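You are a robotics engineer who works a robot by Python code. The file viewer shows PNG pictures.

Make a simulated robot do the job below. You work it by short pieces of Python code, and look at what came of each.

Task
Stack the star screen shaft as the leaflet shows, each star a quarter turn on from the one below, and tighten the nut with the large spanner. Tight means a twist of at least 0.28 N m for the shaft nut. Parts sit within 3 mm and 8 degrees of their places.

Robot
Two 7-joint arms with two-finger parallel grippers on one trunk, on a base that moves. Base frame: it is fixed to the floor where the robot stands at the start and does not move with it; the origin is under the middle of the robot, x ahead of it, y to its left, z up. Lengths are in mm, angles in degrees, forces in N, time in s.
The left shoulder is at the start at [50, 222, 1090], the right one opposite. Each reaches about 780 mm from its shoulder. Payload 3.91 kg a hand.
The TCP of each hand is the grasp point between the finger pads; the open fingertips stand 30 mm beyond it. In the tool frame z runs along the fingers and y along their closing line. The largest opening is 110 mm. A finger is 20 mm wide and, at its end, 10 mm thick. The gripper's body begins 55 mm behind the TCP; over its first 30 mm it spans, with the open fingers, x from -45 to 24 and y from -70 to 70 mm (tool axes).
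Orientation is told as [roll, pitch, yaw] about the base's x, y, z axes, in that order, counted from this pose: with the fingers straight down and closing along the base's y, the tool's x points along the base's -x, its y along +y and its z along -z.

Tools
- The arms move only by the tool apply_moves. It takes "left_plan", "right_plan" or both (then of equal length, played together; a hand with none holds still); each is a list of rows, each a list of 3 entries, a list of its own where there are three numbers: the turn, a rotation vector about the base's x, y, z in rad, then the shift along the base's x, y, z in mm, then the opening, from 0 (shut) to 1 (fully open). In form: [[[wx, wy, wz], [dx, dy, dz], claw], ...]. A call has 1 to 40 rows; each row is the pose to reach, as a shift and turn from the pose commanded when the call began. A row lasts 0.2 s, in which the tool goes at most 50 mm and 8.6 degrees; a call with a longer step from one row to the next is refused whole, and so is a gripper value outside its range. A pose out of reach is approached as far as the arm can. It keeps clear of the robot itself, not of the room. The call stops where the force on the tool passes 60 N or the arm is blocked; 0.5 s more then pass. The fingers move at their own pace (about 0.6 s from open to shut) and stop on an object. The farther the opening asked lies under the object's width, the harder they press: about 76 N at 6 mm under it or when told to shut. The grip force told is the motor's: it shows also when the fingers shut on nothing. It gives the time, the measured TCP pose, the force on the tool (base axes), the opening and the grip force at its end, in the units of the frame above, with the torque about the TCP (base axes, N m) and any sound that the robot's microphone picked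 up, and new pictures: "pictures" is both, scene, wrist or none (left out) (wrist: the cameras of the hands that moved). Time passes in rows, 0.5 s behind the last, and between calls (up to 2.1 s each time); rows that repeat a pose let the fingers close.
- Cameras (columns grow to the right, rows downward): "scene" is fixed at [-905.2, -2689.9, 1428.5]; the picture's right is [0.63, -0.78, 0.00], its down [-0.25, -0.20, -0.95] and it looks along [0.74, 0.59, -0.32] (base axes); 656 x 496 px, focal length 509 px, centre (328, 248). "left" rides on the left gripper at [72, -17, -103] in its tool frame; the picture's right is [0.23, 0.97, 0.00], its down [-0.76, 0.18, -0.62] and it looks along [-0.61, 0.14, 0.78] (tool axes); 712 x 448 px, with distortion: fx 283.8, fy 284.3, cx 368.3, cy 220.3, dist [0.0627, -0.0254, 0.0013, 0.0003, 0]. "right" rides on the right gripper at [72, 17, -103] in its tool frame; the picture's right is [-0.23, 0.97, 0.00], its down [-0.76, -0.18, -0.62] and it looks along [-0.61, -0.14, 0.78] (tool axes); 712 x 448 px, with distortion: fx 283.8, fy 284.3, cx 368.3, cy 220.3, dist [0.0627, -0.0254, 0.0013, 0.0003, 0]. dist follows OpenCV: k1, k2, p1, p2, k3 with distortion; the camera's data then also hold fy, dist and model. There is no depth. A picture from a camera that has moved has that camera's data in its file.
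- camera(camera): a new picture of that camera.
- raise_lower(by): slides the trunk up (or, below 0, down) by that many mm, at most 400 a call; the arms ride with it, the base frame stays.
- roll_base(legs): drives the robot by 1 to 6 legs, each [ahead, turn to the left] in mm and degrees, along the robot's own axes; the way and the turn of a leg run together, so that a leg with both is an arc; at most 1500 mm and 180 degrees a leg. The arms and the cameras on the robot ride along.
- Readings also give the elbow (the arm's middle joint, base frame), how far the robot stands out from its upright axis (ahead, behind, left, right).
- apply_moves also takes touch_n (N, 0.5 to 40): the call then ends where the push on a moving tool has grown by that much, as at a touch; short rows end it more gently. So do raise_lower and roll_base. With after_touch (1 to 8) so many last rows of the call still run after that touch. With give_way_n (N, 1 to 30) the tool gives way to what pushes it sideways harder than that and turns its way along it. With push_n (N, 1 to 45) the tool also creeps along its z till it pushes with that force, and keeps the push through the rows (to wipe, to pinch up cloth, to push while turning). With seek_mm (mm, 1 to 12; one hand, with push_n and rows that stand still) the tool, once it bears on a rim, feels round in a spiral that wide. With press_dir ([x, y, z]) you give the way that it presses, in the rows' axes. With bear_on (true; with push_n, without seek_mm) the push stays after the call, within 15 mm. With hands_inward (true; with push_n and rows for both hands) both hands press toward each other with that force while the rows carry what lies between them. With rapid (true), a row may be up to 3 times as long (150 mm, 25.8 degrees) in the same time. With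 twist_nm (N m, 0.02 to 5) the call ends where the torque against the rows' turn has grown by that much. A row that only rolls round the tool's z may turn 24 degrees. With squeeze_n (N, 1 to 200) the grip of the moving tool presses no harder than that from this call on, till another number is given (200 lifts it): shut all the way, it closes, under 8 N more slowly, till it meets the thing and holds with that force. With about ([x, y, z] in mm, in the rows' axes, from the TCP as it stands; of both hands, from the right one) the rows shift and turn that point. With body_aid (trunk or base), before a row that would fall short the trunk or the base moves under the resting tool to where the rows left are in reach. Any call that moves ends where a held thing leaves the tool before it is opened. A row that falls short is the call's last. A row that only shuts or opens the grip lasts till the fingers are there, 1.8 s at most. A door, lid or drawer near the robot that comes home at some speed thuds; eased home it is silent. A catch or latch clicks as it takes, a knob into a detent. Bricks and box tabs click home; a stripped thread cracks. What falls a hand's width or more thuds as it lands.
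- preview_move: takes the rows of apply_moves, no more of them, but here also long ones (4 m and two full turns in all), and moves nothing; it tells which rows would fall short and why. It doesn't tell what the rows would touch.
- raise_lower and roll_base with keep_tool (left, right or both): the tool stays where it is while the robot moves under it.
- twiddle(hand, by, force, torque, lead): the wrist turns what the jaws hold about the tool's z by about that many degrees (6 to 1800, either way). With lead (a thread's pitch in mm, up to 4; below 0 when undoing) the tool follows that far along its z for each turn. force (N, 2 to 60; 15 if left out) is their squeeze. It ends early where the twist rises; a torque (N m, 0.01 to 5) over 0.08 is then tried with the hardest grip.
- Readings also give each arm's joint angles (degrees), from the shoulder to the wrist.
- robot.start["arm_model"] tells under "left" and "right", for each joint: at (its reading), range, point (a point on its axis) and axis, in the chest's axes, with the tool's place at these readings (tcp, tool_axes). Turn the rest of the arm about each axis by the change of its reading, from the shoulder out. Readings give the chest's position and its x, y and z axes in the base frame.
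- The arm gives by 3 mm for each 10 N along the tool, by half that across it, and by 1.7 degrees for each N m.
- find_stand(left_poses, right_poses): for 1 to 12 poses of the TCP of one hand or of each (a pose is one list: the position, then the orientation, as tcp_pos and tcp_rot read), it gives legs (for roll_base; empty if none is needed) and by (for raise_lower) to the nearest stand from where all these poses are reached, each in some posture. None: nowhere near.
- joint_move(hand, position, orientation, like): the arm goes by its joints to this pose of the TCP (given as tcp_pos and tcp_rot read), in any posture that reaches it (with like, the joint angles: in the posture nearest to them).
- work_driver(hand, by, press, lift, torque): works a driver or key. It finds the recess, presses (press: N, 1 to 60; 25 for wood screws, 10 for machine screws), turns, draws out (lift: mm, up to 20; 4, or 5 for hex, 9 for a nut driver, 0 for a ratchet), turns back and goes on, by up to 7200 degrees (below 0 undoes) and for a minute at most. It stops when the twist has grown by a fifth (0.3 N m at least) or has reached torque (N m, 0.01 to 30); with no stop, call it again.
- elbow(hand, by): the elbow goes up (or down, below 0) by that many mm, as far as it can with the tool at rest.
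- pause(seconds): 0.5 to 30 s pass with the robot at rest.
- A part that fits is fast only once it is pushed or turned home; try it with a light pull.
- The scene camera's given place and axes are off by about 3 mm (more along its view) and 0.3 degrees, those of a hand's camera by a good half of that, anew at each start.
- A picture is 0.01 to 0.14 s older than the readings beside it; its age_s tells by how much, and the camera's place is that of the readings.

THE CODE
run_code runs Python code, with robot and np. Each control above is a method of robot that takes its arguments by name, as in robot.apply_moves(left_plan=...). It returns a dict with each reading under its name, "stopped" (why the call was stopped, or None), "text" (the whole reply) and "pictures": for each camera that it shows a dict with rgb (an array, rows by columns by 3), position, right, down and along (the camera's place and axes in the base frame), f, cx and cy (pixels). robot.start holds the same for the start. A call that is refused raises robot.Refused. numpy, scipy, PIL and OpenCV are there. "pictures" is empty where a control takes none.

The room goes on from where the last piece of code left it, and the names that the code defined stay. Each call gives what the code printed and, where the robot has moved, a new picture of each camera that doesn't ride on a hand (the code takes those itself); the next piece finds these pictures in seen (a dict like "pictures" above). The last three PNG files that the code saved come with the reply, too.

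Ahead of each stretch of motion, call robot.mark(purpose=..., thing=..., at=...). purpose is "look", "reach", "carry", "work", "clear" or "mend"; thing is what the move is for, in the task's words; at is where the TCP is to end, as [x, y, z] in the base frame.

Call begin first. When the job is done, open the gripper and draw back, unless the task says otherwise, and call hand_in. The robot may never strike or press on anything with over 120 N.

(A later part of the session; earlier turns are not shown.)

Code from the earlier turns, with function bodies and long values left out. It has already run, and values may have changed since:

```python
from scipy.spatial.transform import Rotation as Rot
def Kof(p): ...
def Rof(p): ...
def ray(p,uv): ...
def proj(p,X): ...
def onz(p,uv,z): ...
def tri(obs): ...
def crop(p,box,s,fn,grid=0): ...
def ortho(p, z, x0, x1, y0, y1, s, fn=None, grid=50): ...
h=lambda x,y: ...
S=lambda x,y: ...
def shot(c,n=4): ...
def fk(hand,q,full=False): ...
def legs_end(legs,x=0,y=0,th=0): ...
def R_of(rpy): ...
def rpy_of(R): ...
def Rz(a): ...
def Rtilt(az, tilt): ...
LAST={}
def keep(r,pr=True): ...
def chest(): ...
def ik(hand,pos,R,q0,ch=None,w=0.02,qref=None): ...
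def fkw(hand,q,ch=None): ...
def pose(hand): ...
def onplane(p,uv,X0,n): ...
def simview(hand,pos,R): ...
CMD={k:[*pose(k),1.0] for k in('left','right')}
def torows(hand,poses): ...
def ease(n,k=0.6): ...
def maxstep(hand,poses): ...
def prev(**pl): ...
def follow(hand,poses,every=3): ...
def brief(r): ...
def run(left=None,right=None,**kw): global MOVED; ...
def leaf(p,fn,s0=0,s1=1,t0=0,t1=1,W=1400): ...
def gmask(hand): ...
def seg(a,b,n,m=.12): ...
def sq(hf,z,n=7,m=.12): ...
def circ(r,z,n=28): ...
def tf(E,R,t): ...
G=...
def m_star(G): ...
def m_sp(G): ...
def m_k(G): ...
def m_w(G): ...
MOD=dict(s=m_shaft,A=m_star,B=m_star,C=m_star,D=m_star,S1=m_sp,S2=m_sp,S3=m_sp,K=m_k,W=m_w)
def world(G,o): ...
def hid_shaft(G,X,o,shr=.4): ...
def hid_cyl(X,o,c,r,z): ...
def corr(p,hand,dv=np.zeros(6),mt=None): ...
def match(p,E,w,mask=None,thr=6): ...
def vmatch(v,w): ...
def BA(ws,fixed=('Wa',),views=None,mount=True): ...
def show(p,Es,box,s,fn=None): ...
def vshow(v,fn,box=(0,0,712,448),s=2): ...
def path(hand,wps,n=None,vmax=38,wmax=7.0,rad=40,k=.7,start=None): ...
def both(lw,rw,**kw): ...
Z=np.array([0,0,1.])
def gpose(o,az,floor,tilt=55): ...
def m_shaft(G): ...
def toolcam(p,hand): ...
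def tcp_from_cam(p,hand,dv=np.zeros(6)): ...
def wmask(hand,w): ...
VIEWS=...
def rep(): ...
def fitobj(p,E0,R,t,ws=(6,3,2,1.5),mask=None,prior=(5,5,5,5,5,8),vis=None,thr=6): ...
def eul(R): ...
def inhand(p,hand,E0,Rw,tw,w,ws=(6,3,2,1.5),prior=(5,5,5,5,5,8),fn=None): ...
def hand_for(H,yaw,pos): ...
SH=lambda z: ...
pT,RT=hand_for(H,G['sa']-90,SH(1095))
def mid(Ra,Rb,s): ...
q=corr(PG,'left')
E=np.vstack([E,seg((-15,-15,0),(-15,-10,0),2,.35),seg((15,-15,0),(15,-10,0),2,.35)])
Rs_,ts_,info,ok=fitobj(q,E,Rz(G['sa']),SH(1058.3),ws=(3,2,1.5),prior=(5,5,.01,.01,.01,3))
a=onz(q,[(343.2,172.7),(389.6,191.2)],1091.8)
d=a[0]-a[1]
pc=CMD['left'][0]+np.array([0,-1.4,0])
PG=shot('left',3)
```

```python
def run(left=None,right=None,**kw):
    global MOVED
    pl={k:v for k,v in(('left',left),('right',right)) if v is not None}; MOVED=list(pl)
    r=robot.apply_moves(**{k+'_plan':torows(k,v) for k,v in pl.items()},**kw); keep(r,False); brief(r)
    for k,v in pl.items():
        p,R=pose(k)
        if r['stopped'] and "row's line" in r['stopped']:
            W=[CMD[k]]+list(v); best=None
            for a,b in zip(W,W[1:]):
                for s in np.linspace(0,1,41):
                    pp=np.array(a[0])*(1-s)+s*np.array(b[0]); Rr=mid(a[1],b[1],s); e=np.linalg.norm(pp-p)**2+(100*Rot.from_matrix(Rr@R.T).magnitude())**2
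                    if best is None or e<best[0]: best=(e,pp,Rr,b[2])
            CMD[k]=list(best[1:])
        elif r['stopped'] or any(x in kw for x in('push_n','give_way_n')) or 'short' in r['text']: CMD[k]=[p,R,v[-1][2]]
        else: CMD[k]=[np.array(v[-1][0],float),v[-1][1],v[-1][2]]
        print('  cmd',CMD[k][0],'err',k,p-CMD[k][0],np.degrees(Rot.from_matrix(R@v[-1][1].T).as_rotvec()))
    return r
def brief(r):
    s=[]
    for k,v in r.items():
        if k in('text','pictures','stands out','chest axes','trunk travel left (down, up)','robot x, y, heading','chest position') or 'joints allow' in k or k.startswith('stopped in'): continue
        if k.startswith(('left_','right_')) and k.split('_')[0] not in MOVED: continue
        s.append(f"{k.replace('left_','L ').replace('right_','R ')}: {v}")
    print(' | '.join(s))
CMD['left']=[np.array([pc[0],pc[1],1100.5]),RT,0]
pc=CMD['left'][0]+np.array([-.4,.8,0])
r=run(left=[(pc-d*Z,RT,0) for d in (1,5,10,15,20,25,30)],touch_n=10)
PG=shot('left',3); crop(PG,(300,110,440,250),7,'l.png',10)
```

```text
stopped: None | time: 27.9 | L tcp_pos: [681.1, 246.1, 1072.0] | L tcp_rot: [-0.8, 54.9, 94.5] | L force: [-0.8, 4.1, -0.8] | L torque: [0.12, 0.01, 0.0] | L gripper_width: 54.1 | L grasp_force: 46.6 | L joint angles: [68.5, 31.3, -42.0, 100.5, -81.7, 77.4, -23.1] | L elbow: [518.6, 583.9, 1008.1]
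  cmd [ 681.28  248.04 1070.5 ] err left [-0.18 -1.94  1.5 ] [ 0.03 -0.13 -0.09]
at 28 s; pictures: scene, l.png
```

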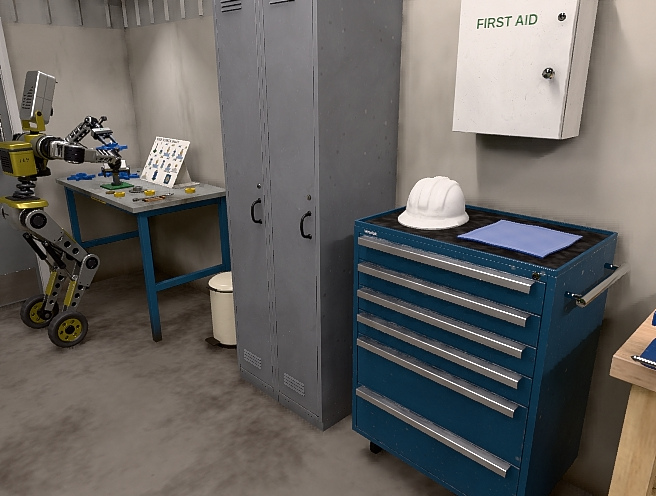

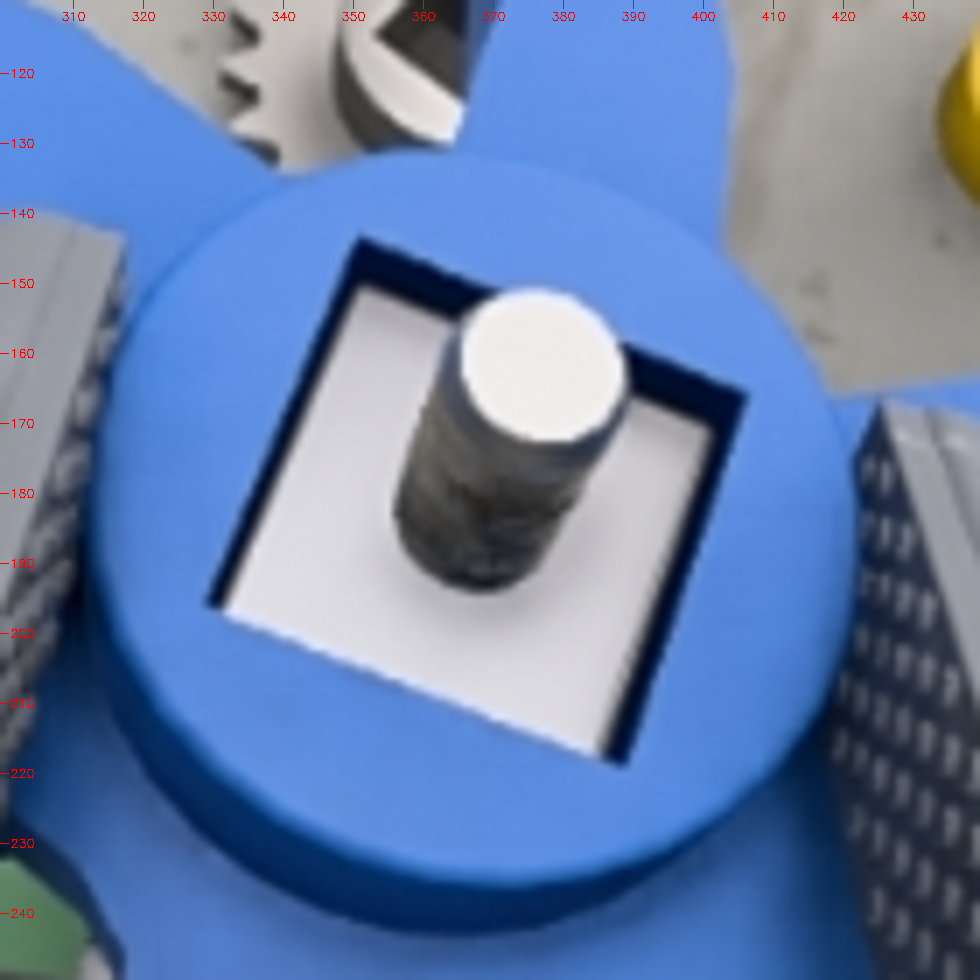

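```python
pc=CMD['left'][0]+np.array([-.1,1.2,0]); pe=pc.copy(); pe[2]=882
r=run(left=path('left',[(pc-8*Z,RT,0),(pe,RT,0)],vmax=24,rad=3))
assert not r['stopped'] and np.linalg.norm(r['left_force'])<20
r=run(left=[(pe-d*Z,RT,0) for d in (3,5,7,9,11,13)],touch_n=6)
PG=shot('left',3); crop(PG,(0,0,712,448),2,'l.png',50)
```

```text
stopped: None | time: 30.6 | L tcp_pos: [682.1, 249.5, 880.1] | L tcp_rot: [-0.6, 55.0, 94.7] | L force: [-0.2, -0.7, -1.6] | L torque: [-0.03, 0.06, -0.09] | L gripper_width: 54.1 | L grasp_force: 46.0 | L joint angles: [45.4, 34.4, -48.3, 99.5, -89.7, 62.1, -42.2] | L elbow: [464.5, 596.8, 921.9]
  cmd [681.18 249.24 882.  ] err left [ 0.92  0.26 -1.9 ] [-0.08 -0.02 -0.06]
stopped: stopped in row 6 (left hand): the force on the tool changed by as much as was asked; the commanded pose now lies on the row's line, as far along as the tool got | time: 32.3 | L tcp_pos: [681.4, 248.6, 874.8] | L tcp_rot: [-0.9, 55.3, 94.3] | L force: [2.1, -3.2, 0.0] | L torque: [-0.01, 0.03, -0.01] | L gripper_width: 54.1 | L grasp_force: 46.7 | L joint angles: [44.6, 34.5, -48.3, 99.4, -89.7, 61.4, -43.2] | L elbow: [462.9, 595.3, 918.7]
  cmd [681.18 249.24 874.8 ] err left [ 0.22 -0.64  0.  ] [-0.36 -0.22 -0.21]
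at 32 s; pictures: scene, l.png
```

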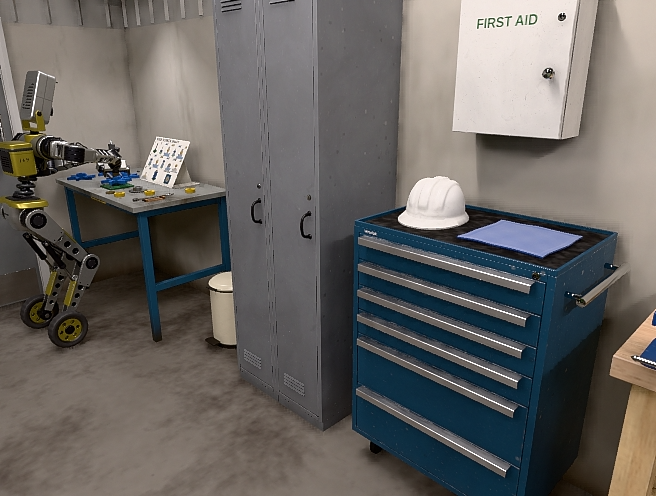

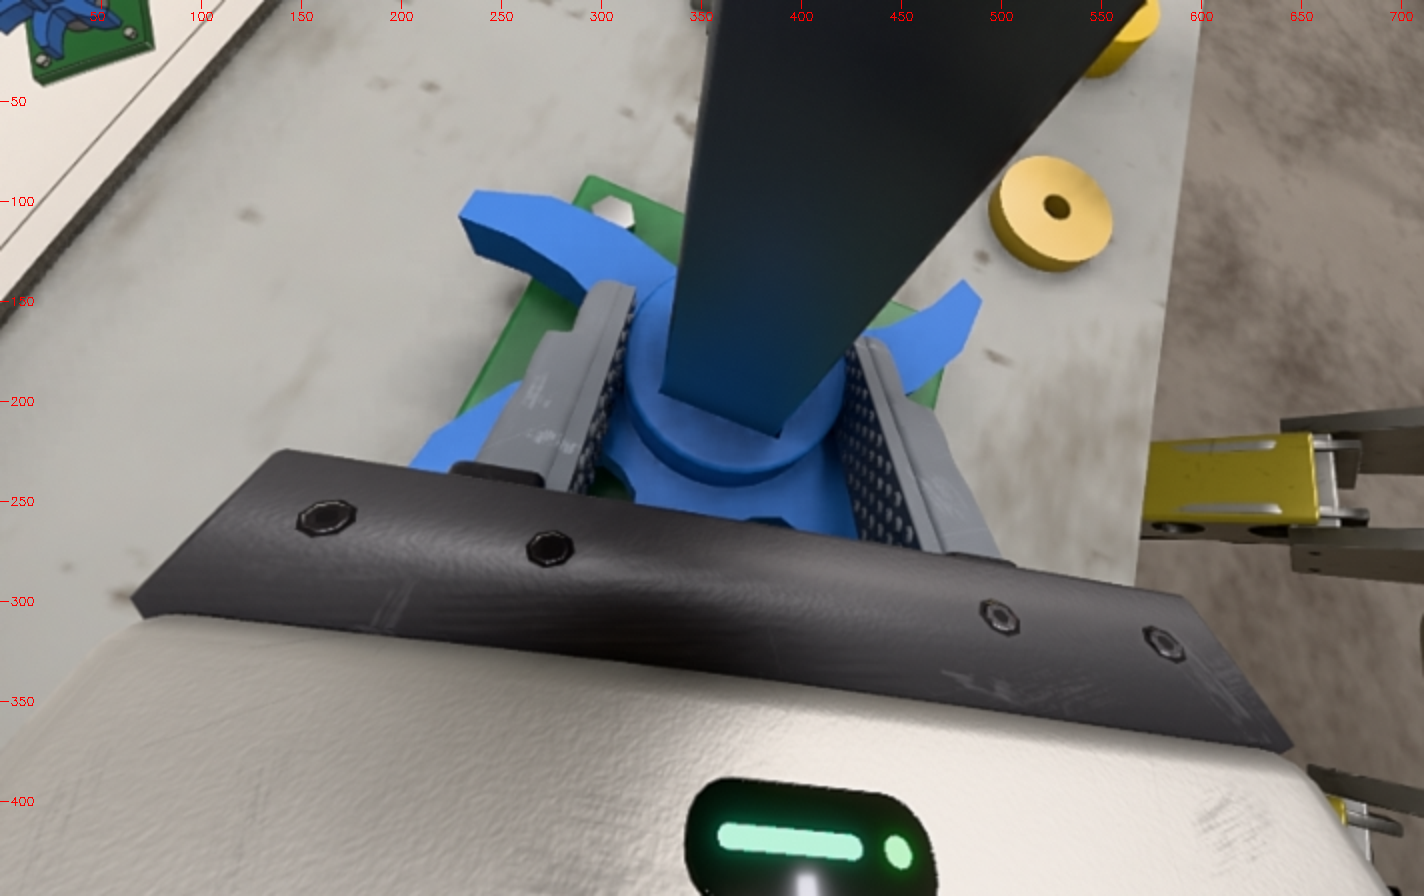

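```python
def mk(purpose,thing,at): robot.mark(purpose=purpose,thing=thing,at=[round(float(x),1) for x in at])
pc,Rc,_=CMD['left']; pr_=pc-80*Rc[:,2]
pB,RB=gpose('B',5,18); pS,RS=gpose('S1',60,0)
pl=both([(pr_,Rc,.72),(np.array([665,560,935.]),mid(Rc,RB,.8),.72),(pB+40*Z,RB,.72)],[(pS+30*Z,RS,.72)],vmax=36)
pl['left']=[(p,R,.72) for p,R,g in pl['left']]
r=prev(**pl); follow('left',pl['left']); assert 'every row' in r['text']
mk('clear','first star',pr_)
r=run(left=[(pc,Rc,.72)])
mk('reach','first spacer and second star',pS)
r=run(**pl)
P4={c:shot(c,4) for c in('left','right')}
VIEWS+= [dict(p=P4['left'],hand='left',dv=np.zeros(6),objs=list('BCD'),mask=wmask('left',80)),dict(p=P4['right'],hand='right',dv=np.zeros(6),objs=['S1','S2','K','W'],mask=wmask('right',80))]
FX=['Wa','zt','ph','pz','sa','hz','fz']
BA([4,2,1.5],FX); rep()
vshow(VIEWS[-2],'l.png');vshow(VIEWS[-1],'r.png');
```

```text
preview: every row is in reach [array([25.5,  6.8]), array([4.9, 0. ])]
left 3 [678. 285. 900.] [ 45.  40. -45. 103. -85.  65. -43.] 0.0 [453. 623. 934.]
left 6 [674. 341. 922.] [ 42.  51. -39. 109. -83.  62. -39.] 0.0 [419. 664. 953.]
left 9 [671. 406. 926.] [ 32.  66. -33. 119. -89.  48. -23.] 0.0 [361. 708. 988.]
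left 12 [668. 475. 930.] [  22.   83.  -30.  126. -102.   32.    3.] 0.0 [ 309.  736. 1057.]
left 15 [666. 543. 933.] [  24.   97.  -38.  129. -130.   26.   44.] 0.0 [ 282.  739. 1118.]
left 18 [666. 613. 912.] [  29.  101.  -50.  125. -148.   25.   66.] 0.0 [ 269.  737. 1131.]
left 21 [668. 665. 890.] [  31.  100.  -57.  119. -157.   24.   76.] 0.0 [ 267.  738. 1127.]
left 22 [668. 674. 885.] [  32.  100.  -58.  118. -159.   24.   78.] 0.0 [ 268.  738. 1126.]
stopped: None | time: 32.8 | L tcp_pos: [679.7, 249.5, 875.2] | L tcp_rot: [-0.4, 54.8, 94.8] | L force: [-0.2, 0.8, -0.2] | L mean force: [0.62, -0.56, 0.07] | L torque: [0.0, 0.0, -0.01] | L gripper_width: 79.0 | L grasp_force: 0.0 | L joint angles: [44.7, 34.8, -48.4, 99.6, -89.8, 61.8, -42.7] | L elbow: [460.5, 597.1, 922.4]
  cmd [681.18 249.24 874.8 ] err left [-1.48  0.26  0.4 ] [ 0.11  0.11 -0.12]
stopped: None | time: 37.7 | L tcp_pos: [668.2, 677.2, 884.6] | L tcp_rot: [0.4, 55.0, -174.7] | L force: [0.0, 0.0, 0.5] | L torque: [-0.04, 0.01, 0.02] | L gripper_width: 79.0 | L grasp_force: 0.1 | L joint angles: [29.2, 99.8, -55.8, 117.0, -158.8, 23.7, 78.6] | L elbow: [268.0, 739.5, 1125.7] | R tcp_pos: [544.7, -34.4, 856.1] | R tcp_rot: [-0.2, 55.2, -120.0] | R force: [-0.1, -0.1, 0.6] | R torque: [-0.01, 0.0, 0.01] | R gripper_width: 81.0 | R grasp_force: 0.0 | R joint angles: [76.0, 98.8, -107.1, 129.4, -49.1, 24.6, -73.1] | R elbow: [240.7, -297.3, 1091.0]
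  cmd [667.83 674.21 885.5 ] err left [ 0.37  2.99 -0.9 ] [-0.23 -0.02 -0.03]
  cmd [544.84 -34.51 857.5 ] err right [-0.14  0.11 -1.4 ] [ 0.23 -0.    0.16]
4 3392 0.838
2 3535 0.403
1.5 3543 0.354
{'zt': 799.6, 'sx': 682.4, 'sy': 233.0, 'sa': -5.9, 'ph': 76.7, 'pz': 6.2, 'cr': 32.0, 'cz': 30.6, 'sh': 14.6, 'sz': 258.4, 'hr': 27.6, 'hh': 15.2, 'hz': 36.0, 'fz': 18.0, 'pr': 27.7, 'pzz': 20.3, 'phh': 15.2, 'kr': 27.8, 'kz': 26.3, 'khh': 15.2, 'wr': 25.9, 'wz': 9.3, 'wh': 6.0, 'Ax': 659.6, 'Ay': 476.8, 'Aa': -41.4, 'Bx': 681.9, 'By': 675.5, 'Ba': 93.6, 'Cx': 879.8, 'Cy': 463.9, 'Ca': -5.3, 'Dx': 880.5, 'Dy': 653.1, 'Da': 33.5, 'S1x': 551.5, 'S1y': -22.3, 'S1a': 53.9, 'S2x': 680.7, 'S2y': -118.1, 'S2a': 56.8, 'Kx': 690.5, 'Ky': 17.4, 'Ka': -21.9, 'Wx': 560.9, 'Wy': 95.2, 'Wa': 0.0, 'S3x': 860.0, 'S3y': -238.0, 'S3a': 0.0} {'left': array([ 0.48,  1.24, -0.8 , -0.03, -0.02, -0.15]), 'right': array([-0.22,  0.57,  1.31,  0.15,  0.13,  0.08])} [[-0.67  0.   -0.35  0.02  0.06 -0.03]
 [ 0.18 -0.3   0.2  -0.06 -0.02  0.03]
 [-0.36  0.43  0.04  0.   -0.05 -0.03]
 [ 0.27 -0.14  0.13  0.02  0.02 -0.01]]
at 38 s; pictures: scene, l.png, r.png
```

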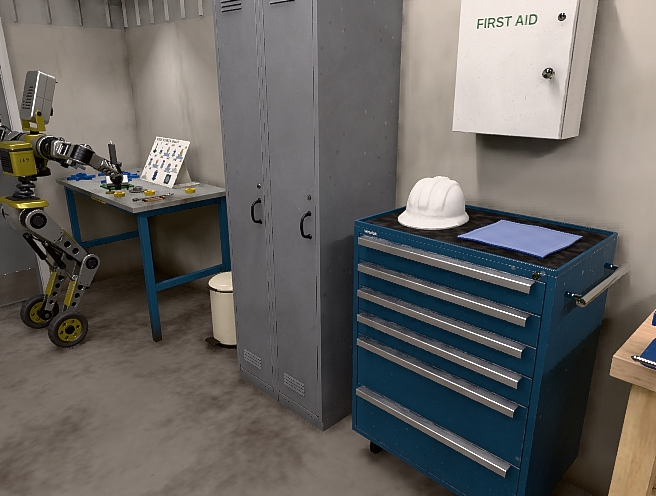

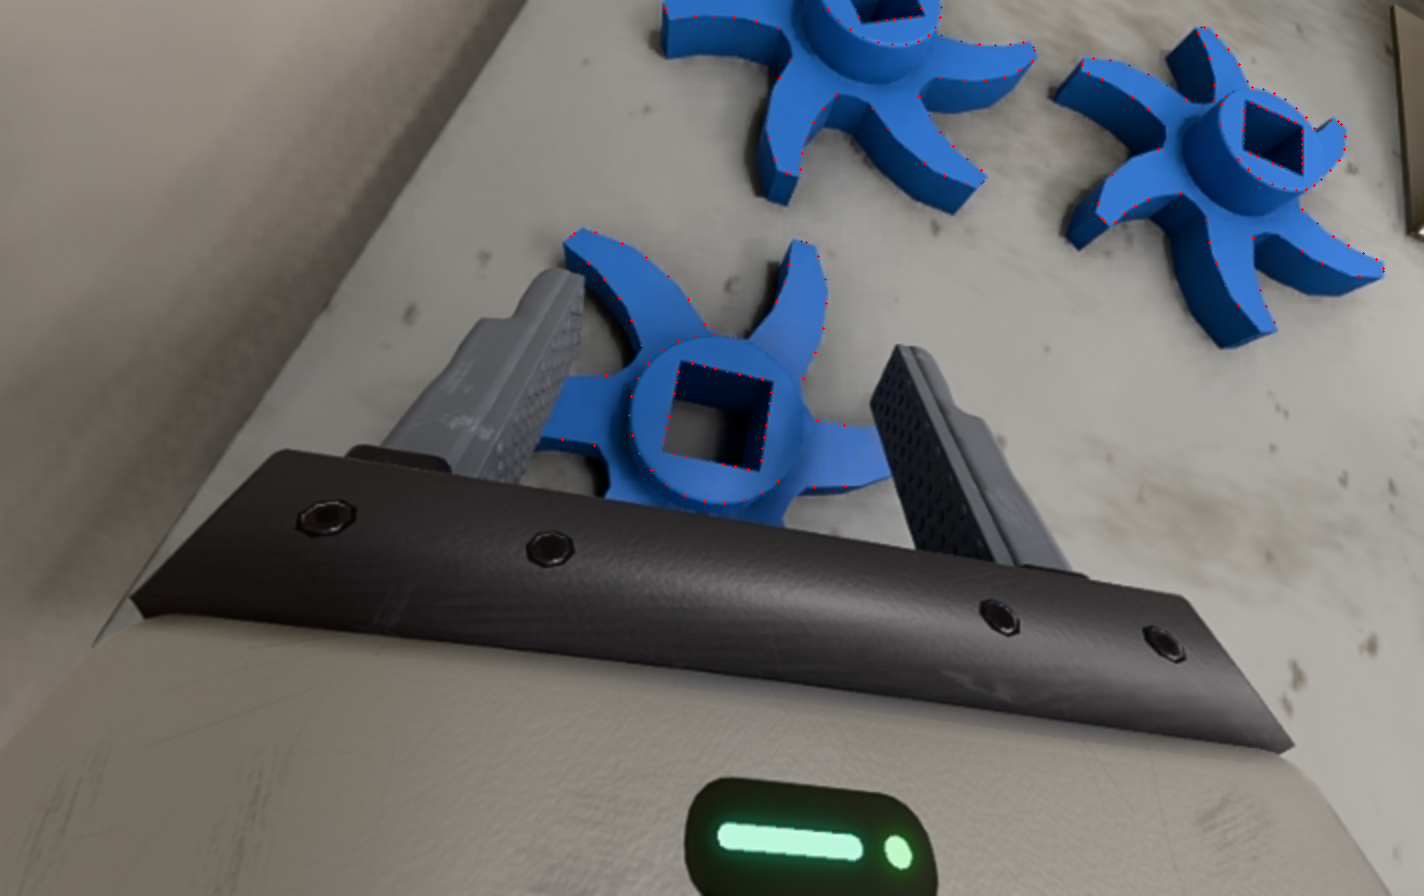

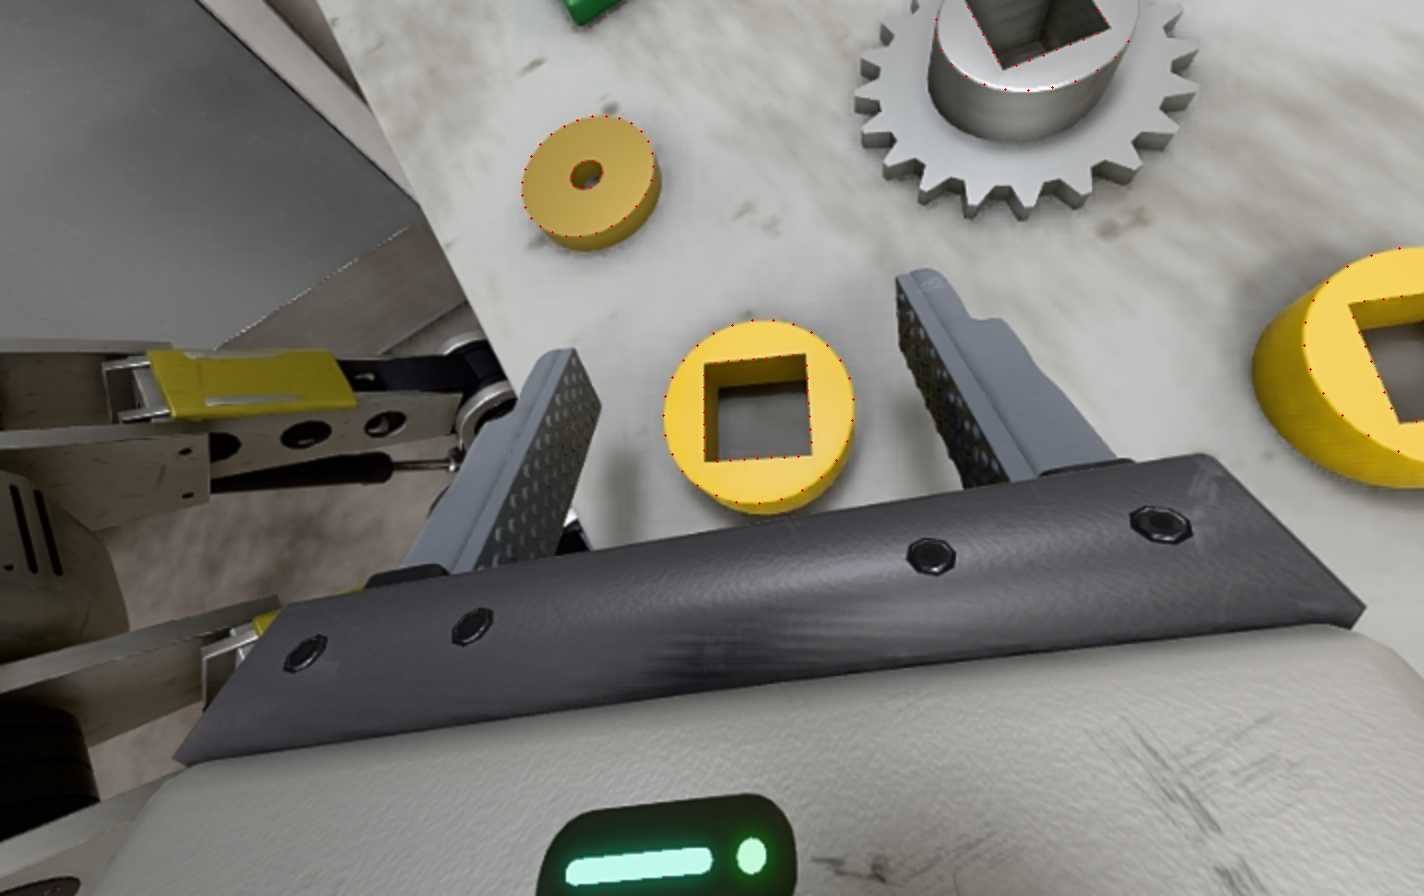

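```python
CLOSE=dict(hh=15.45,hr=27.8,hz=36.,fz=18.,phh=15.45,pr=27.85,khh=15.45,kr=27.85,pzz=20.,kz=26.)
GC=lambda:{**G,**CLOSE}
def sync(v):
    T,R=tcp_from_cam(v['p'],v['hand'],v['dv']); k=v['hand']
    print('sync',k,T-CMD[k][0],np.degrees(Rot.from_matrix(R@CMD[k][1].T).as_rotvec())); CMD[k][0]=T; CMD[k][1]=mid(CMD[k][1],R,.7)
sync(VIEWS[-2]);sync(VIEWS[-1])
def grip(hand,o,az,floor,sq_=50):
    p,R=gpose(o,az,floor)
    r=run(**{hand:path(hand,[(p,R,.66)],n=4)})
    assert not r['stopped'] and np.linalg.norm(r[hand+'_force'])<5
    r=run(**{hand:[(p,R,0)]*2},squeeze_n=sq_); assert 50<r[hand+'_gripper_width']<58
    PG=shot(hand,3); t0=np.array([G[o+'x'],G[o+'y'],G['zt']])
    H=inhand(PG,hand,MOD[o](GC()),Rz(G[o+'a']),t0,54,prior=(3,3,1,.2,.2,4),fn='r.png')
    print('H vision',H[1],'H plan',R.T@(t0-p)); return H
def carry(hand,H,yaw,thing,zend,frac=.4,zh=1092):
    p0,Ra,_=CMD[hand]; pT,RT=hand_for(H,yaw,SH(zh)); w2=p0+(pT-p0)*frac; w2[2]=pT[2]+14
    pl=path(hand,[(p0+70*Z,Ra,0),(w2,mid(Ra,RT,min(.9,frac+.2)),0),(pT,RT,0)],rad=50,vmax=36)
    print([(int(np.linalg.norm((p+R@H[1]-SH(0))[:2])),int((p+R@H[1])[2])) for p,R,g in pl])
    r=prev(**{hand:pl}); assert 'every row' in r['text']
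    mk('carry',thing,hand_for(H,yaw,SH(zend))[0]); return run(**{hand:pl})
mk('reach','first spacer',pS)
HR=grip('right','S1',60,0)
r=carry('right',HR,G['sa']+90,'first spacer',866,.6)
def look_held(hand,H,o):
    PG=shot(hand,4); T,R=tcp_from_cam(PG,hand)
    H2=inhand(PG,hand,MOD[o](GC()),R@H[0],T+R@H[1],54,prior=(2,2,.3,.5,.5,3),fn='l.png'); print(H[1],H2[1],np.degrees(Rot.from_matrix(H2[0]@H[0].T).as_rotvec()))
    crop(PG,(322,130,422,230),10,'r.png',10); return PG,H2
PG,H2=look_held('right',HR,'S1')
```

```text
sync left [-0.86  2.06 -1.48] [-0.21 -0.16 -0.03]
sync right [-0.32  0.35 -1.52] [0.2  0.01 0.16]
stopped: None | time: 38.8 | R tcp_pos: [543.4, -36.1, 826.4] | R tcp_rot: [-0.3, 55.2, -120.4] | R force: [0.1, 0.0, -0.3] | R torque: [0.0, -0.01, -0.01] | R gripper_width: 73.9 | R grasp_force: 0.1 | R joint angles: [75.1, 95.8, -112.3, 126.2, -42.2, 20.5, -83.4] | R elbow: [256.8, -299.0, 1085.9]
  cmd [544.53 -34.43 827.5 ] err right [-1.13 -1.67 -1.1 ] [ 0.26  0.05 -0.15]
stopped: None | time: 40.2 | R tcp_pos: [543.7, -35.8, 826.3] | R tcp_rot: [-0.4, 55.2, -120.5] | R force: [-0.7, -0.2, -0.3] | R mean force: [-0.28, -0.01, -0.05] | R torque: [-0.02, 0.02, -0.02] | R gripper_width: 54.2 | R grasp_force: 45.5 | R joint angles: [75.0, 95.7, -112.3, 126.2, -42.2, 20.5, -83.4] | R elbow: [256.8, -299.0, 1085.9]
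  cmd [544.53 -34.43 827.5 ] err right [-0.83 -1.37 -1.2 ] [ 0.29  0.1  -0.17]
held [552.92 -23.64 797.29] [-0.09 -0.01 53.8 ] {'x': array([ 1.39, -1.33, -2.31, -0.09, -0.01, -0.05]), 'sd': array([0.08, 0.14, 0.22, 0.18, 0.18, 0.29]), 'n': 47, 'rms': 0.45}
H vision [-13.47  -0.31  28.68] H plan [-14.82  -0.    27.47]
[(285, 810), (285, 827), (284, 848), (278, 871), (265, 896), (247, 922), (227, 949), (206, 977), (185, 1006), (165, 1035), (144, 1063), (123, 1086), (98, 1098), (72, 1100), (47, 1097), (27, 1095), (10, 1093), (0, 1092)]
preview: every row is in reach [array([35.7,  2.9])]
stopped: None | time: 44.2 | R tcp_pos: [683.6, 215.7, 1119.3] | R tcp_rot: [-0.4, 55.4, -90.2] | R force: [0.1, 0.3, 0.0] | R torque: [-0.01, -0.02, -0.01] | R gripper_width: 54.2 | R grasp_force: 45.7 | R joint angles: [100.8, 35.5, -79.2, 90.8, -49.6, 60.3, -36.6] | R elbow: [521.2, -160.2, 1139.8]
  cmd [ 682.77  217.14 1119.42] err right [ 0.83 -1.44 -0.12] [0.18 0.09 0.01]
held [ 682.52  233.43 1092.66] [ 0.25 -0.16 84.08] {'x': array([ 0.08,  0.05,  0.08,  0.25, -0.18, -0.07]), 'sd': array([0.12, 0.17, 0.21, 0.31, 0.33, 0.32]), 'n': 46, 'rms': 0.44}
[-13.47  -0.31  28.68] [-13.37  -0.23  28.68] [-0.16  0.25 -0.11]
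at 44 s; pictures: scene, l.png, r.png
```

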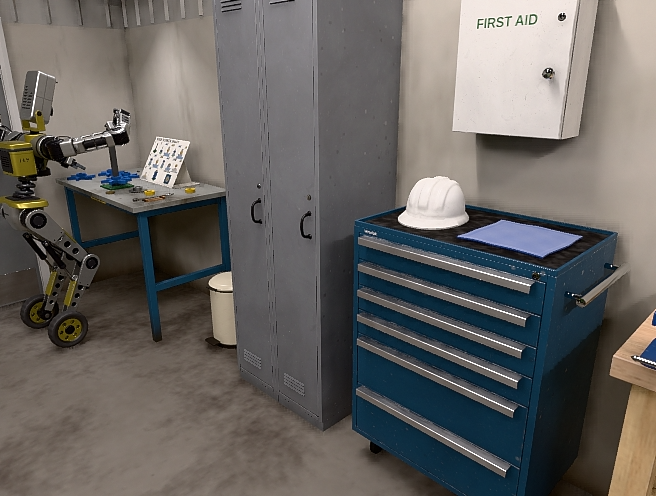

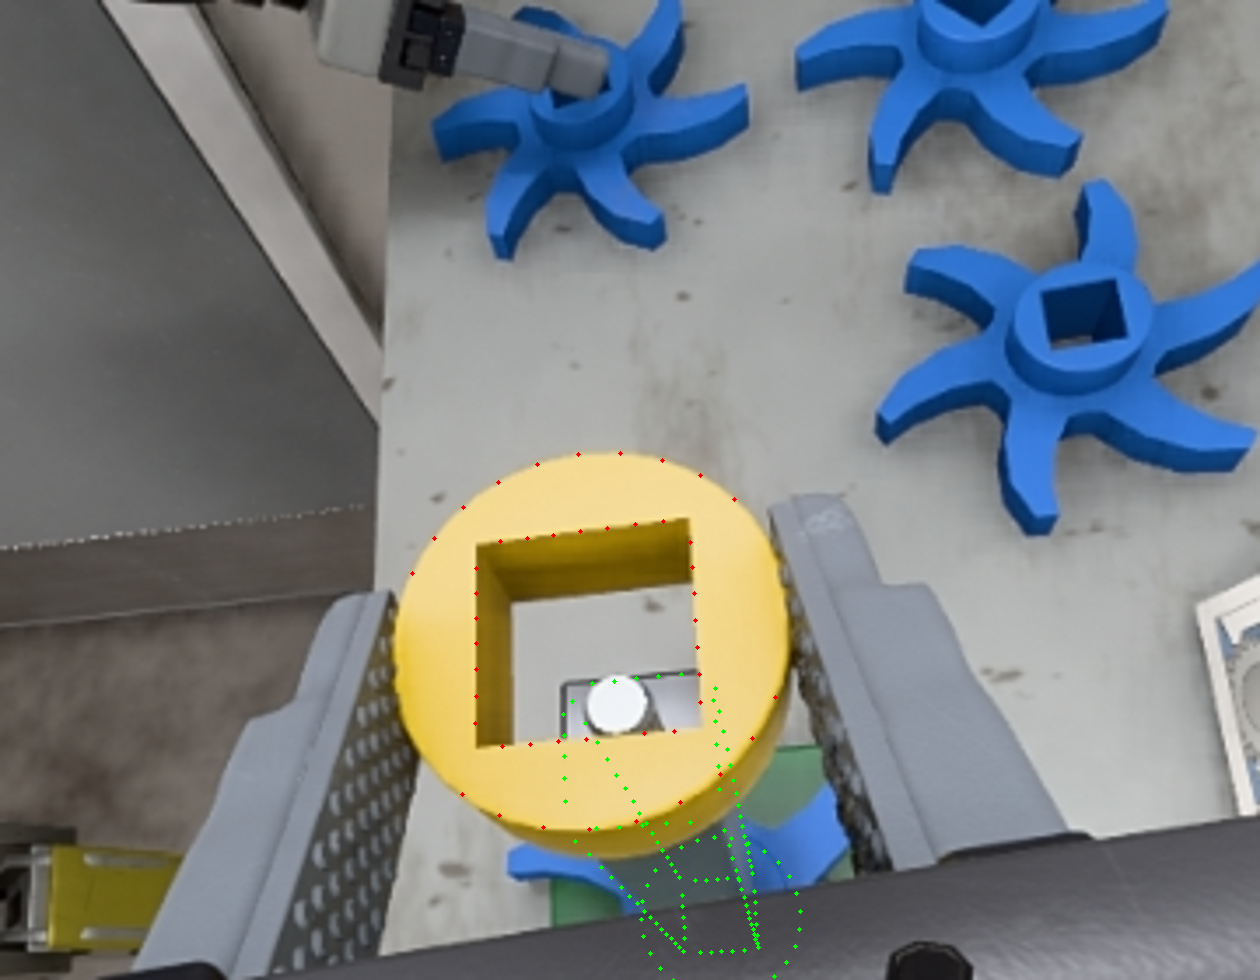

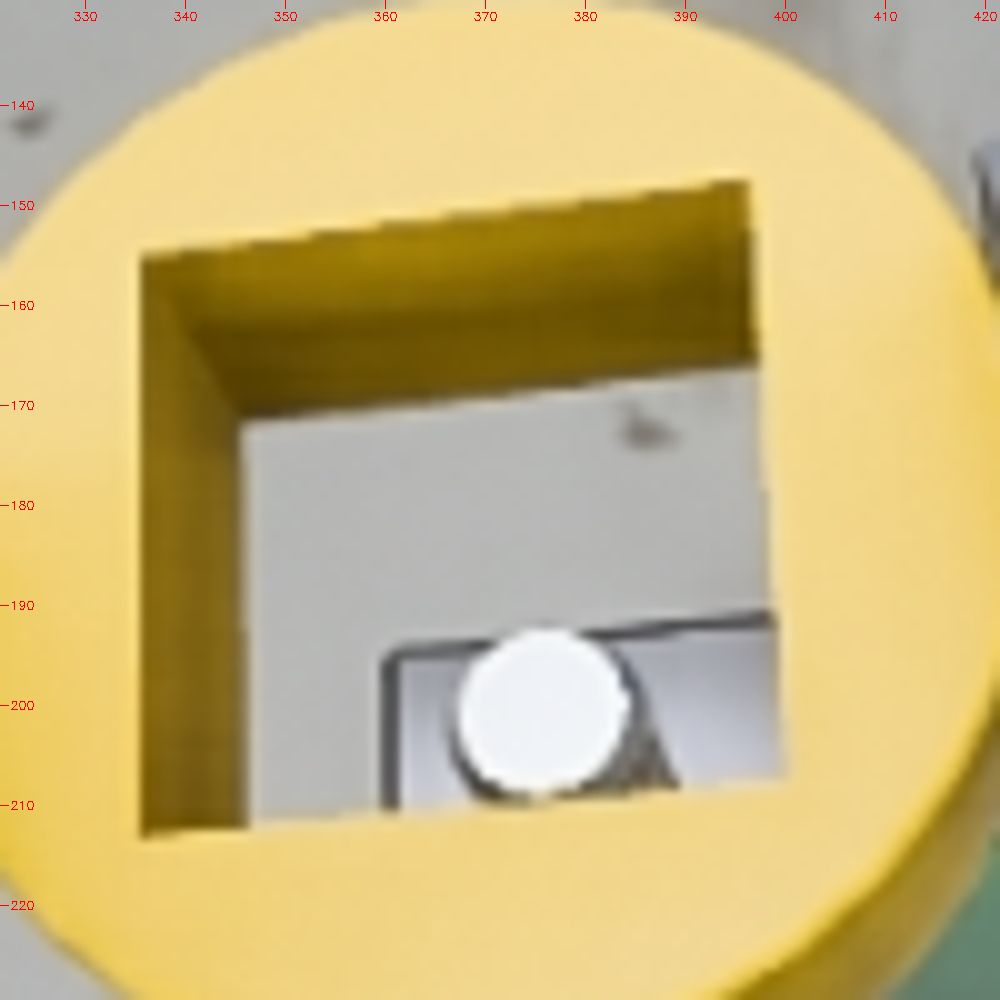

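```python
q=corr(PG,'right')
for zz in(1078,1080,1082,1085): print(onz(q,(375.7,200.6),zz))
print(onz(q,(359.6,194.1),1057.5)+Rz(G['sa'])@[14.9,-14.9,0], onz(q,(345.6,171.6),1092.66)+Rz(G['sa'])@[15.5,-15.5,0])
a=onz(q,[(361,194.0),(398,190.5)],1057.5);d=a[1]-a[0];print(np.degrees(np.arctan2(d[1],d[0])))
a=onz(q,[(367.2,200.6),(384.2,200.6)],1081);print(np.linalg.norm(a[0]-a[1]))
```

```text
[ 681.61  235.5  1078.  ]
[ 681.84  234.72 1080.  ]
[ 682.06  233.95 1082.  ]
[ 682.4   232.79 1085.  ]
[ 682.16  234.04 1057.5 ] [ 682.33  233.77 1092.66]
-6.149075060824668
10.181826760431282
at 44 s; pictures: none, as the robot has not moved
```

```python
def enter(hand,H,dxy,depth=16):
    p,R,_=CMD[hand]; zb=(p+R@H[1])[2]; pc=p+np.array([dxy[0],dxy[1],0]); d0=zb-1058
    ds=list(np.linspace(0,d0-5,5)[1:])+list(np.arange(d0-1,d0+depth+.1,4))
    return run(**{hand:[(pc-d*Z,R,0) for d in ds]},touch_n=10)
def slide(hand,H,zseat):
    p,R,_=CMD[hand]; F=np.array(LAST[hand+'_force']); dx=np.r_[F[:2]*.28*(np.abs(F[:2])>1.5),0]; pc=p+dx
    pe=pc.copy(); pe[2]=zseat+6-(R@H[1])[2]
    if pc[2]-pe[2]>12:
        r=run(**{hand:path(hand,[(pc-6*Z,R,0),(pe,R,0)],vmax=24,rad=3)})
        assert not r['stopped'] and np.linalg.norm(r[hand+'_force'])<20
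    r=run(**{hand:[(pe-d*Z,R,0) for d in (3,5,7,9,11,13)]},touch_n=6)
    print('seat',(pose(hand)[0]+R@H[1]),'want',zseat); return r
r=enter('right',HR,(-.2,.2))
if not r['stopped']: slide('right',HR,866)
PG=shot('right',2); crop(PG,(0,0,712,448),1.5,'r.png')
```

```text
stopped: None | time: 46.9 | R tcp_pos: [683.0, 217.0, 1070.6] | R tcp_rot: [-0.4, 55.4, -90.3] | R force: [0.9, 0.9, -0.6] | R torque: [0.02, -0.02, -0.07] | R gripper_width: 54.2 | R grasp_force: 45.7 | R joint angles: [95.4, 37.3, -81.0, 94.8, -52.8, 55.5, -38.6] | R elbow: [520.3, -169.6, 1119.5]
  cmd [ 682.57  217.34 1070.42] err right [ 0.43 -0.34  0.18] [ 0.18  0.09 -0.09]
stopped: None | time: 49.3 | R tcp_pos: [683.3, 218.1, 900.4] | R tcp_rot: [-0.4, 55.4, -90.3] | R force: [-0.3, 2.7, 0.9] | R torque: [0.03, 0.0, -0.03] | R gripper_width: 54.2 | R grasp_force: 45.8 | R joint angles: [77.1, 37.7, -87.6, 94.9, -59.4, 42.9, -52.7] | R elbow: [510.1, -169.4, 1035.5]
  cmd [682.57 217.34 899.42] err right [0.73 0.76 0.98] [ 0.18  0.09 -0.09]
stopped: stopped in row 6 (right hand): the force on the tool changed by as much as was asked; the commanded pose now lies on the row's line, as far along as the tool got | time: 51.1 | R tcp_pos: [683.1, 218.4, 892.3] | R tcp_rot: [-0.5, 55.3, -90.3] | R force: [-3.7, 0.6, 0.6] | R torque: [0.0, 0.01, -0.01] | R gripper_width: 54.2 | R grasp_force: 46.5 | R joint angles: [76.2, 37.4, -87.7, 94.3, -59.7, 42.7, -53.5] | R elbow: [510.9, -165.7, 1030.4]
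  cmd [682.57 217.34 892.32] err right [ 0.53  1.06 -0.02] [ 0.08  0.15 -0.  ]
seat [682.69 234.28 864.88] want 866
at 51 s; pictures: scene, r.png
```

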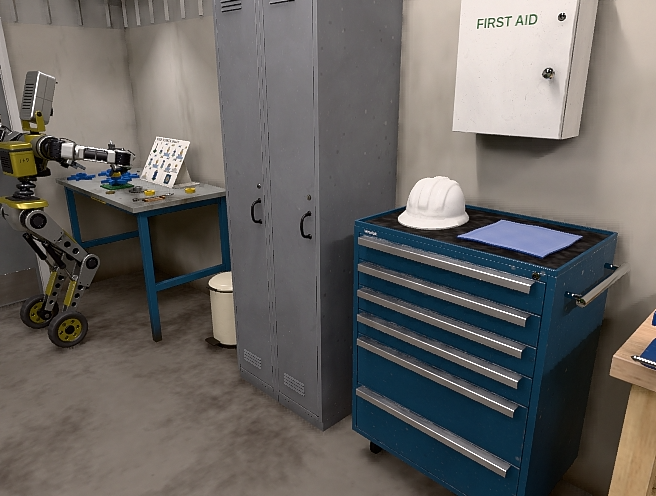

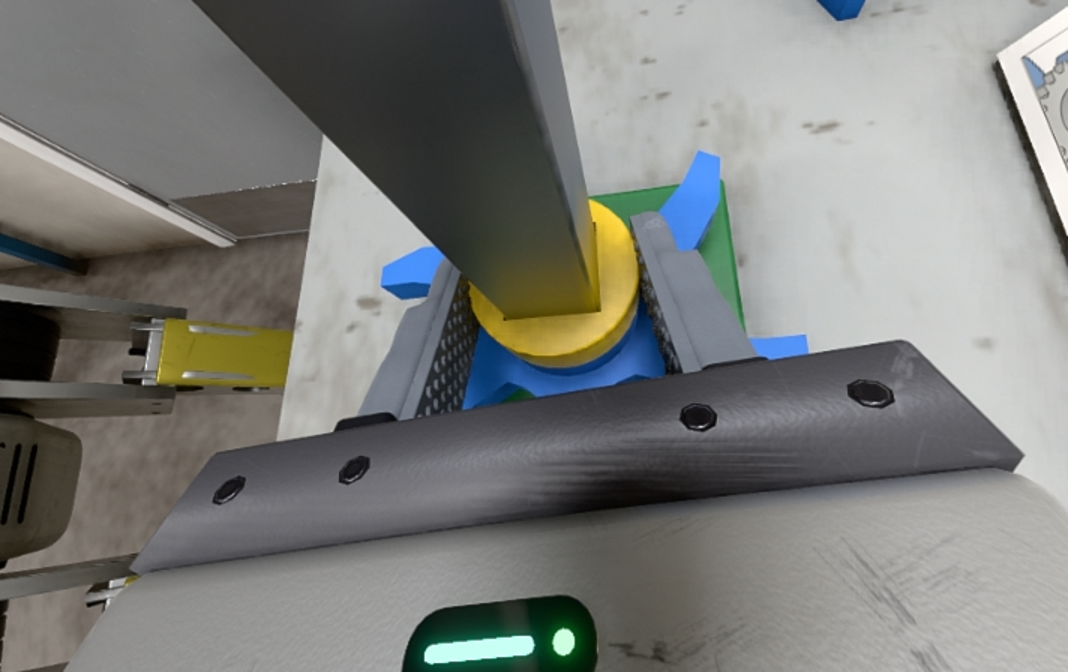

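```python
def leave(hand,thing,wps,nxt,back=80,g=.72):
    pc,Rc,_=CMD[hand]; pr_=pc-back*Rc[:,2]
    pl=path(hand,[(pr_,Rc,g)]+wps(Rc),vmax=36,start=[pc,Rc,g])
    r=prev(**{hand:pl}); assert 'every row' in r['text']
    mk('clear',thing,pl[-1][0]); return run(**{hand:[(pc,Rc,g)]+pl})
def addview(hand,objs,w=80):
    p=shot(hand,4); VIEWS.append(dict(p=p,hand=hand,dv=np.zeros(6),objs=objs,mask=wmask(hand,w))); BA([4,2,1.5],FX); sync(VIEWS[-1]); return VIEWS[-1]
pS,RS=gpose('S2',28,0)
leave('right','first spacer',lambda Rc:[(np.array([672,-30,925.]),mid(Rc,RS,.8),.72),(pS+40*Z,RS,.72)],'second spacer')
v=addview('right',['S2','K']); vshow(v,'s.png')
mk('reach','second star',pB)
HL=grip('left','B',5,18)
r=carry('left',HL,G['sa'],'second star',886,.62)
PG,H2=look_held('left',HL,'B')
```

```text
preview: every row is in reach [array([26.9,  6.9])]
stopped: None | time: 55.4 | R tcp_pos: [668.7, -127.4, 863.7] | R tcp_rot: [-0.2, 55.3, -152.1] | R force: [0.2, 0.0, 0.2] | R torque: [0.02, -0.02, 0.03] | R gripper_width: 78.9 | R grasp_force: 0.0 | R joint angles: [69.6, 91.0, -93.6, 115.3, -93.1, 13.1, -8.2] | R elbow: [283.1, -299.9, 1084.1]
  cmd [ 668.38 -124.69  867.5 ] err right [ 0.32 -2.71 -3.8 ] [ 0.24 -0.21  0.06]
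4 3519 0.845
2 3654 0.405
1.5 3659 0.357
sync right [ 0.43 -3.19 -2.25] [ 0.11 -0.28  0.13]
stopped: None | time: 56.6 | L tcp_pos: [667.7, 672.7, 846.2] | L tcp_rot: [0.4, 54.8, -174.6] | L force: [0.3, -0.9, 0.4] | L torque: [-0.03, -0.01, 0.0] | L gripper_width: 72.2 | L grasp_force: 0.1 | L joint angles: [65.8, 94.6, -94.4, 114.3, -164.3, 24.9, 78.0] | L elbow: [268.7, 741.2, 1086.5]
  cmd [667.98 674.18 845.5 ] err left [-0.28 -1.48  0.7 ] [-0.25  0.18  0.07]
stopped: None | time: 57.9 | L tcp_pos: [668.2, 674.0, 847.6] | L tcp_rot: [0.3, 55.0, -174.7] | L force: [-1.0, 0.5, 0.3] | L mean force: [-0.11, 0.09, 0.04] | L torque: [0.0, 0.07, -0.08] | L gripper_width: 54.8 | L grasp_force: 44.0 | L joint angles: [65.6, 94.6, -94.1, 114.3, -164.0, 24.9, 77.8] | L elbow: [268.7, 741.2, 1086.5]
  cmd [667.98 674.18 845.5 ] err left [ 0.22 -0.18  2.1 ] [-0.17 -0.02  0.05]
held [681.34 675.58 799.4 ] [ 0.02 -0.05 93.61] {'x': array([-0.59,  0.18, -0.2 ,  0.02, -0.05,  0.04]), 'sd': array([0.11, 0.06, 0.18, 0.09, 0.1 , 0.06]), 'n': 77, 'rms': 0.52}
H vision [-30.31   0.3   37.94] H plan [-29.57   0.    37.79]
[(442, 808), (442, 822), (442, 840), (438, 859), (429, 877), (412, 893), (393, 909), (372, 927), (350, 945), (327, 964), (304, 984), (281, 1003), (257, 1023), (234, 1043), (211, 1063), (189, 1081), (166, 1095), (140, 1101), (112, 1101), (86, 1099), (62, 1097), (41, 1095), (23, 1094), (9, 1092), (0, 1092)]
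preview: every row is in reach [array([29.9,  6.8])]
stopped: None | time: 63.3 | L tcp_pos: [683.3, 246.9, 1138.8] | L tcp_rot: [0.2, 54.7, 86.0] | L force: [-0.1, -0.6, -2.8] | L torque: [0.04, 0.0, -0.01] | L gripper_width: 54.8 | L grasp_force: 44.2 | L joint angles: [91.1, 33.2, -60.0, 86.6, -57.7, 76.1, -35.2] | L elbow: [534.1, 587.3, 1103.8]
  cmd [ 683.85  246.43 1138.6 ] err left [-0.55  0.47  0.2 ] [ 0.27 -0.15  0.22]
held [ 681.53  233.2  1091.79] [ 0.07 -0.01 -5.72] {'x': array([-0.04, -0.05, -0.1 , -0.07,  0.09,  0.03]), 'sd': array([0.06, 0.11, 0.17, 0.11, 0.11, 0.06]), 'n': 78, 'rms': 0.57}
[-30.31   0.3   37.94] [-30.37   0.33  38.03] [-0.03  0.08 -0.08]
at 63 s; pictures: scene, s.png, l.png, r.png
```

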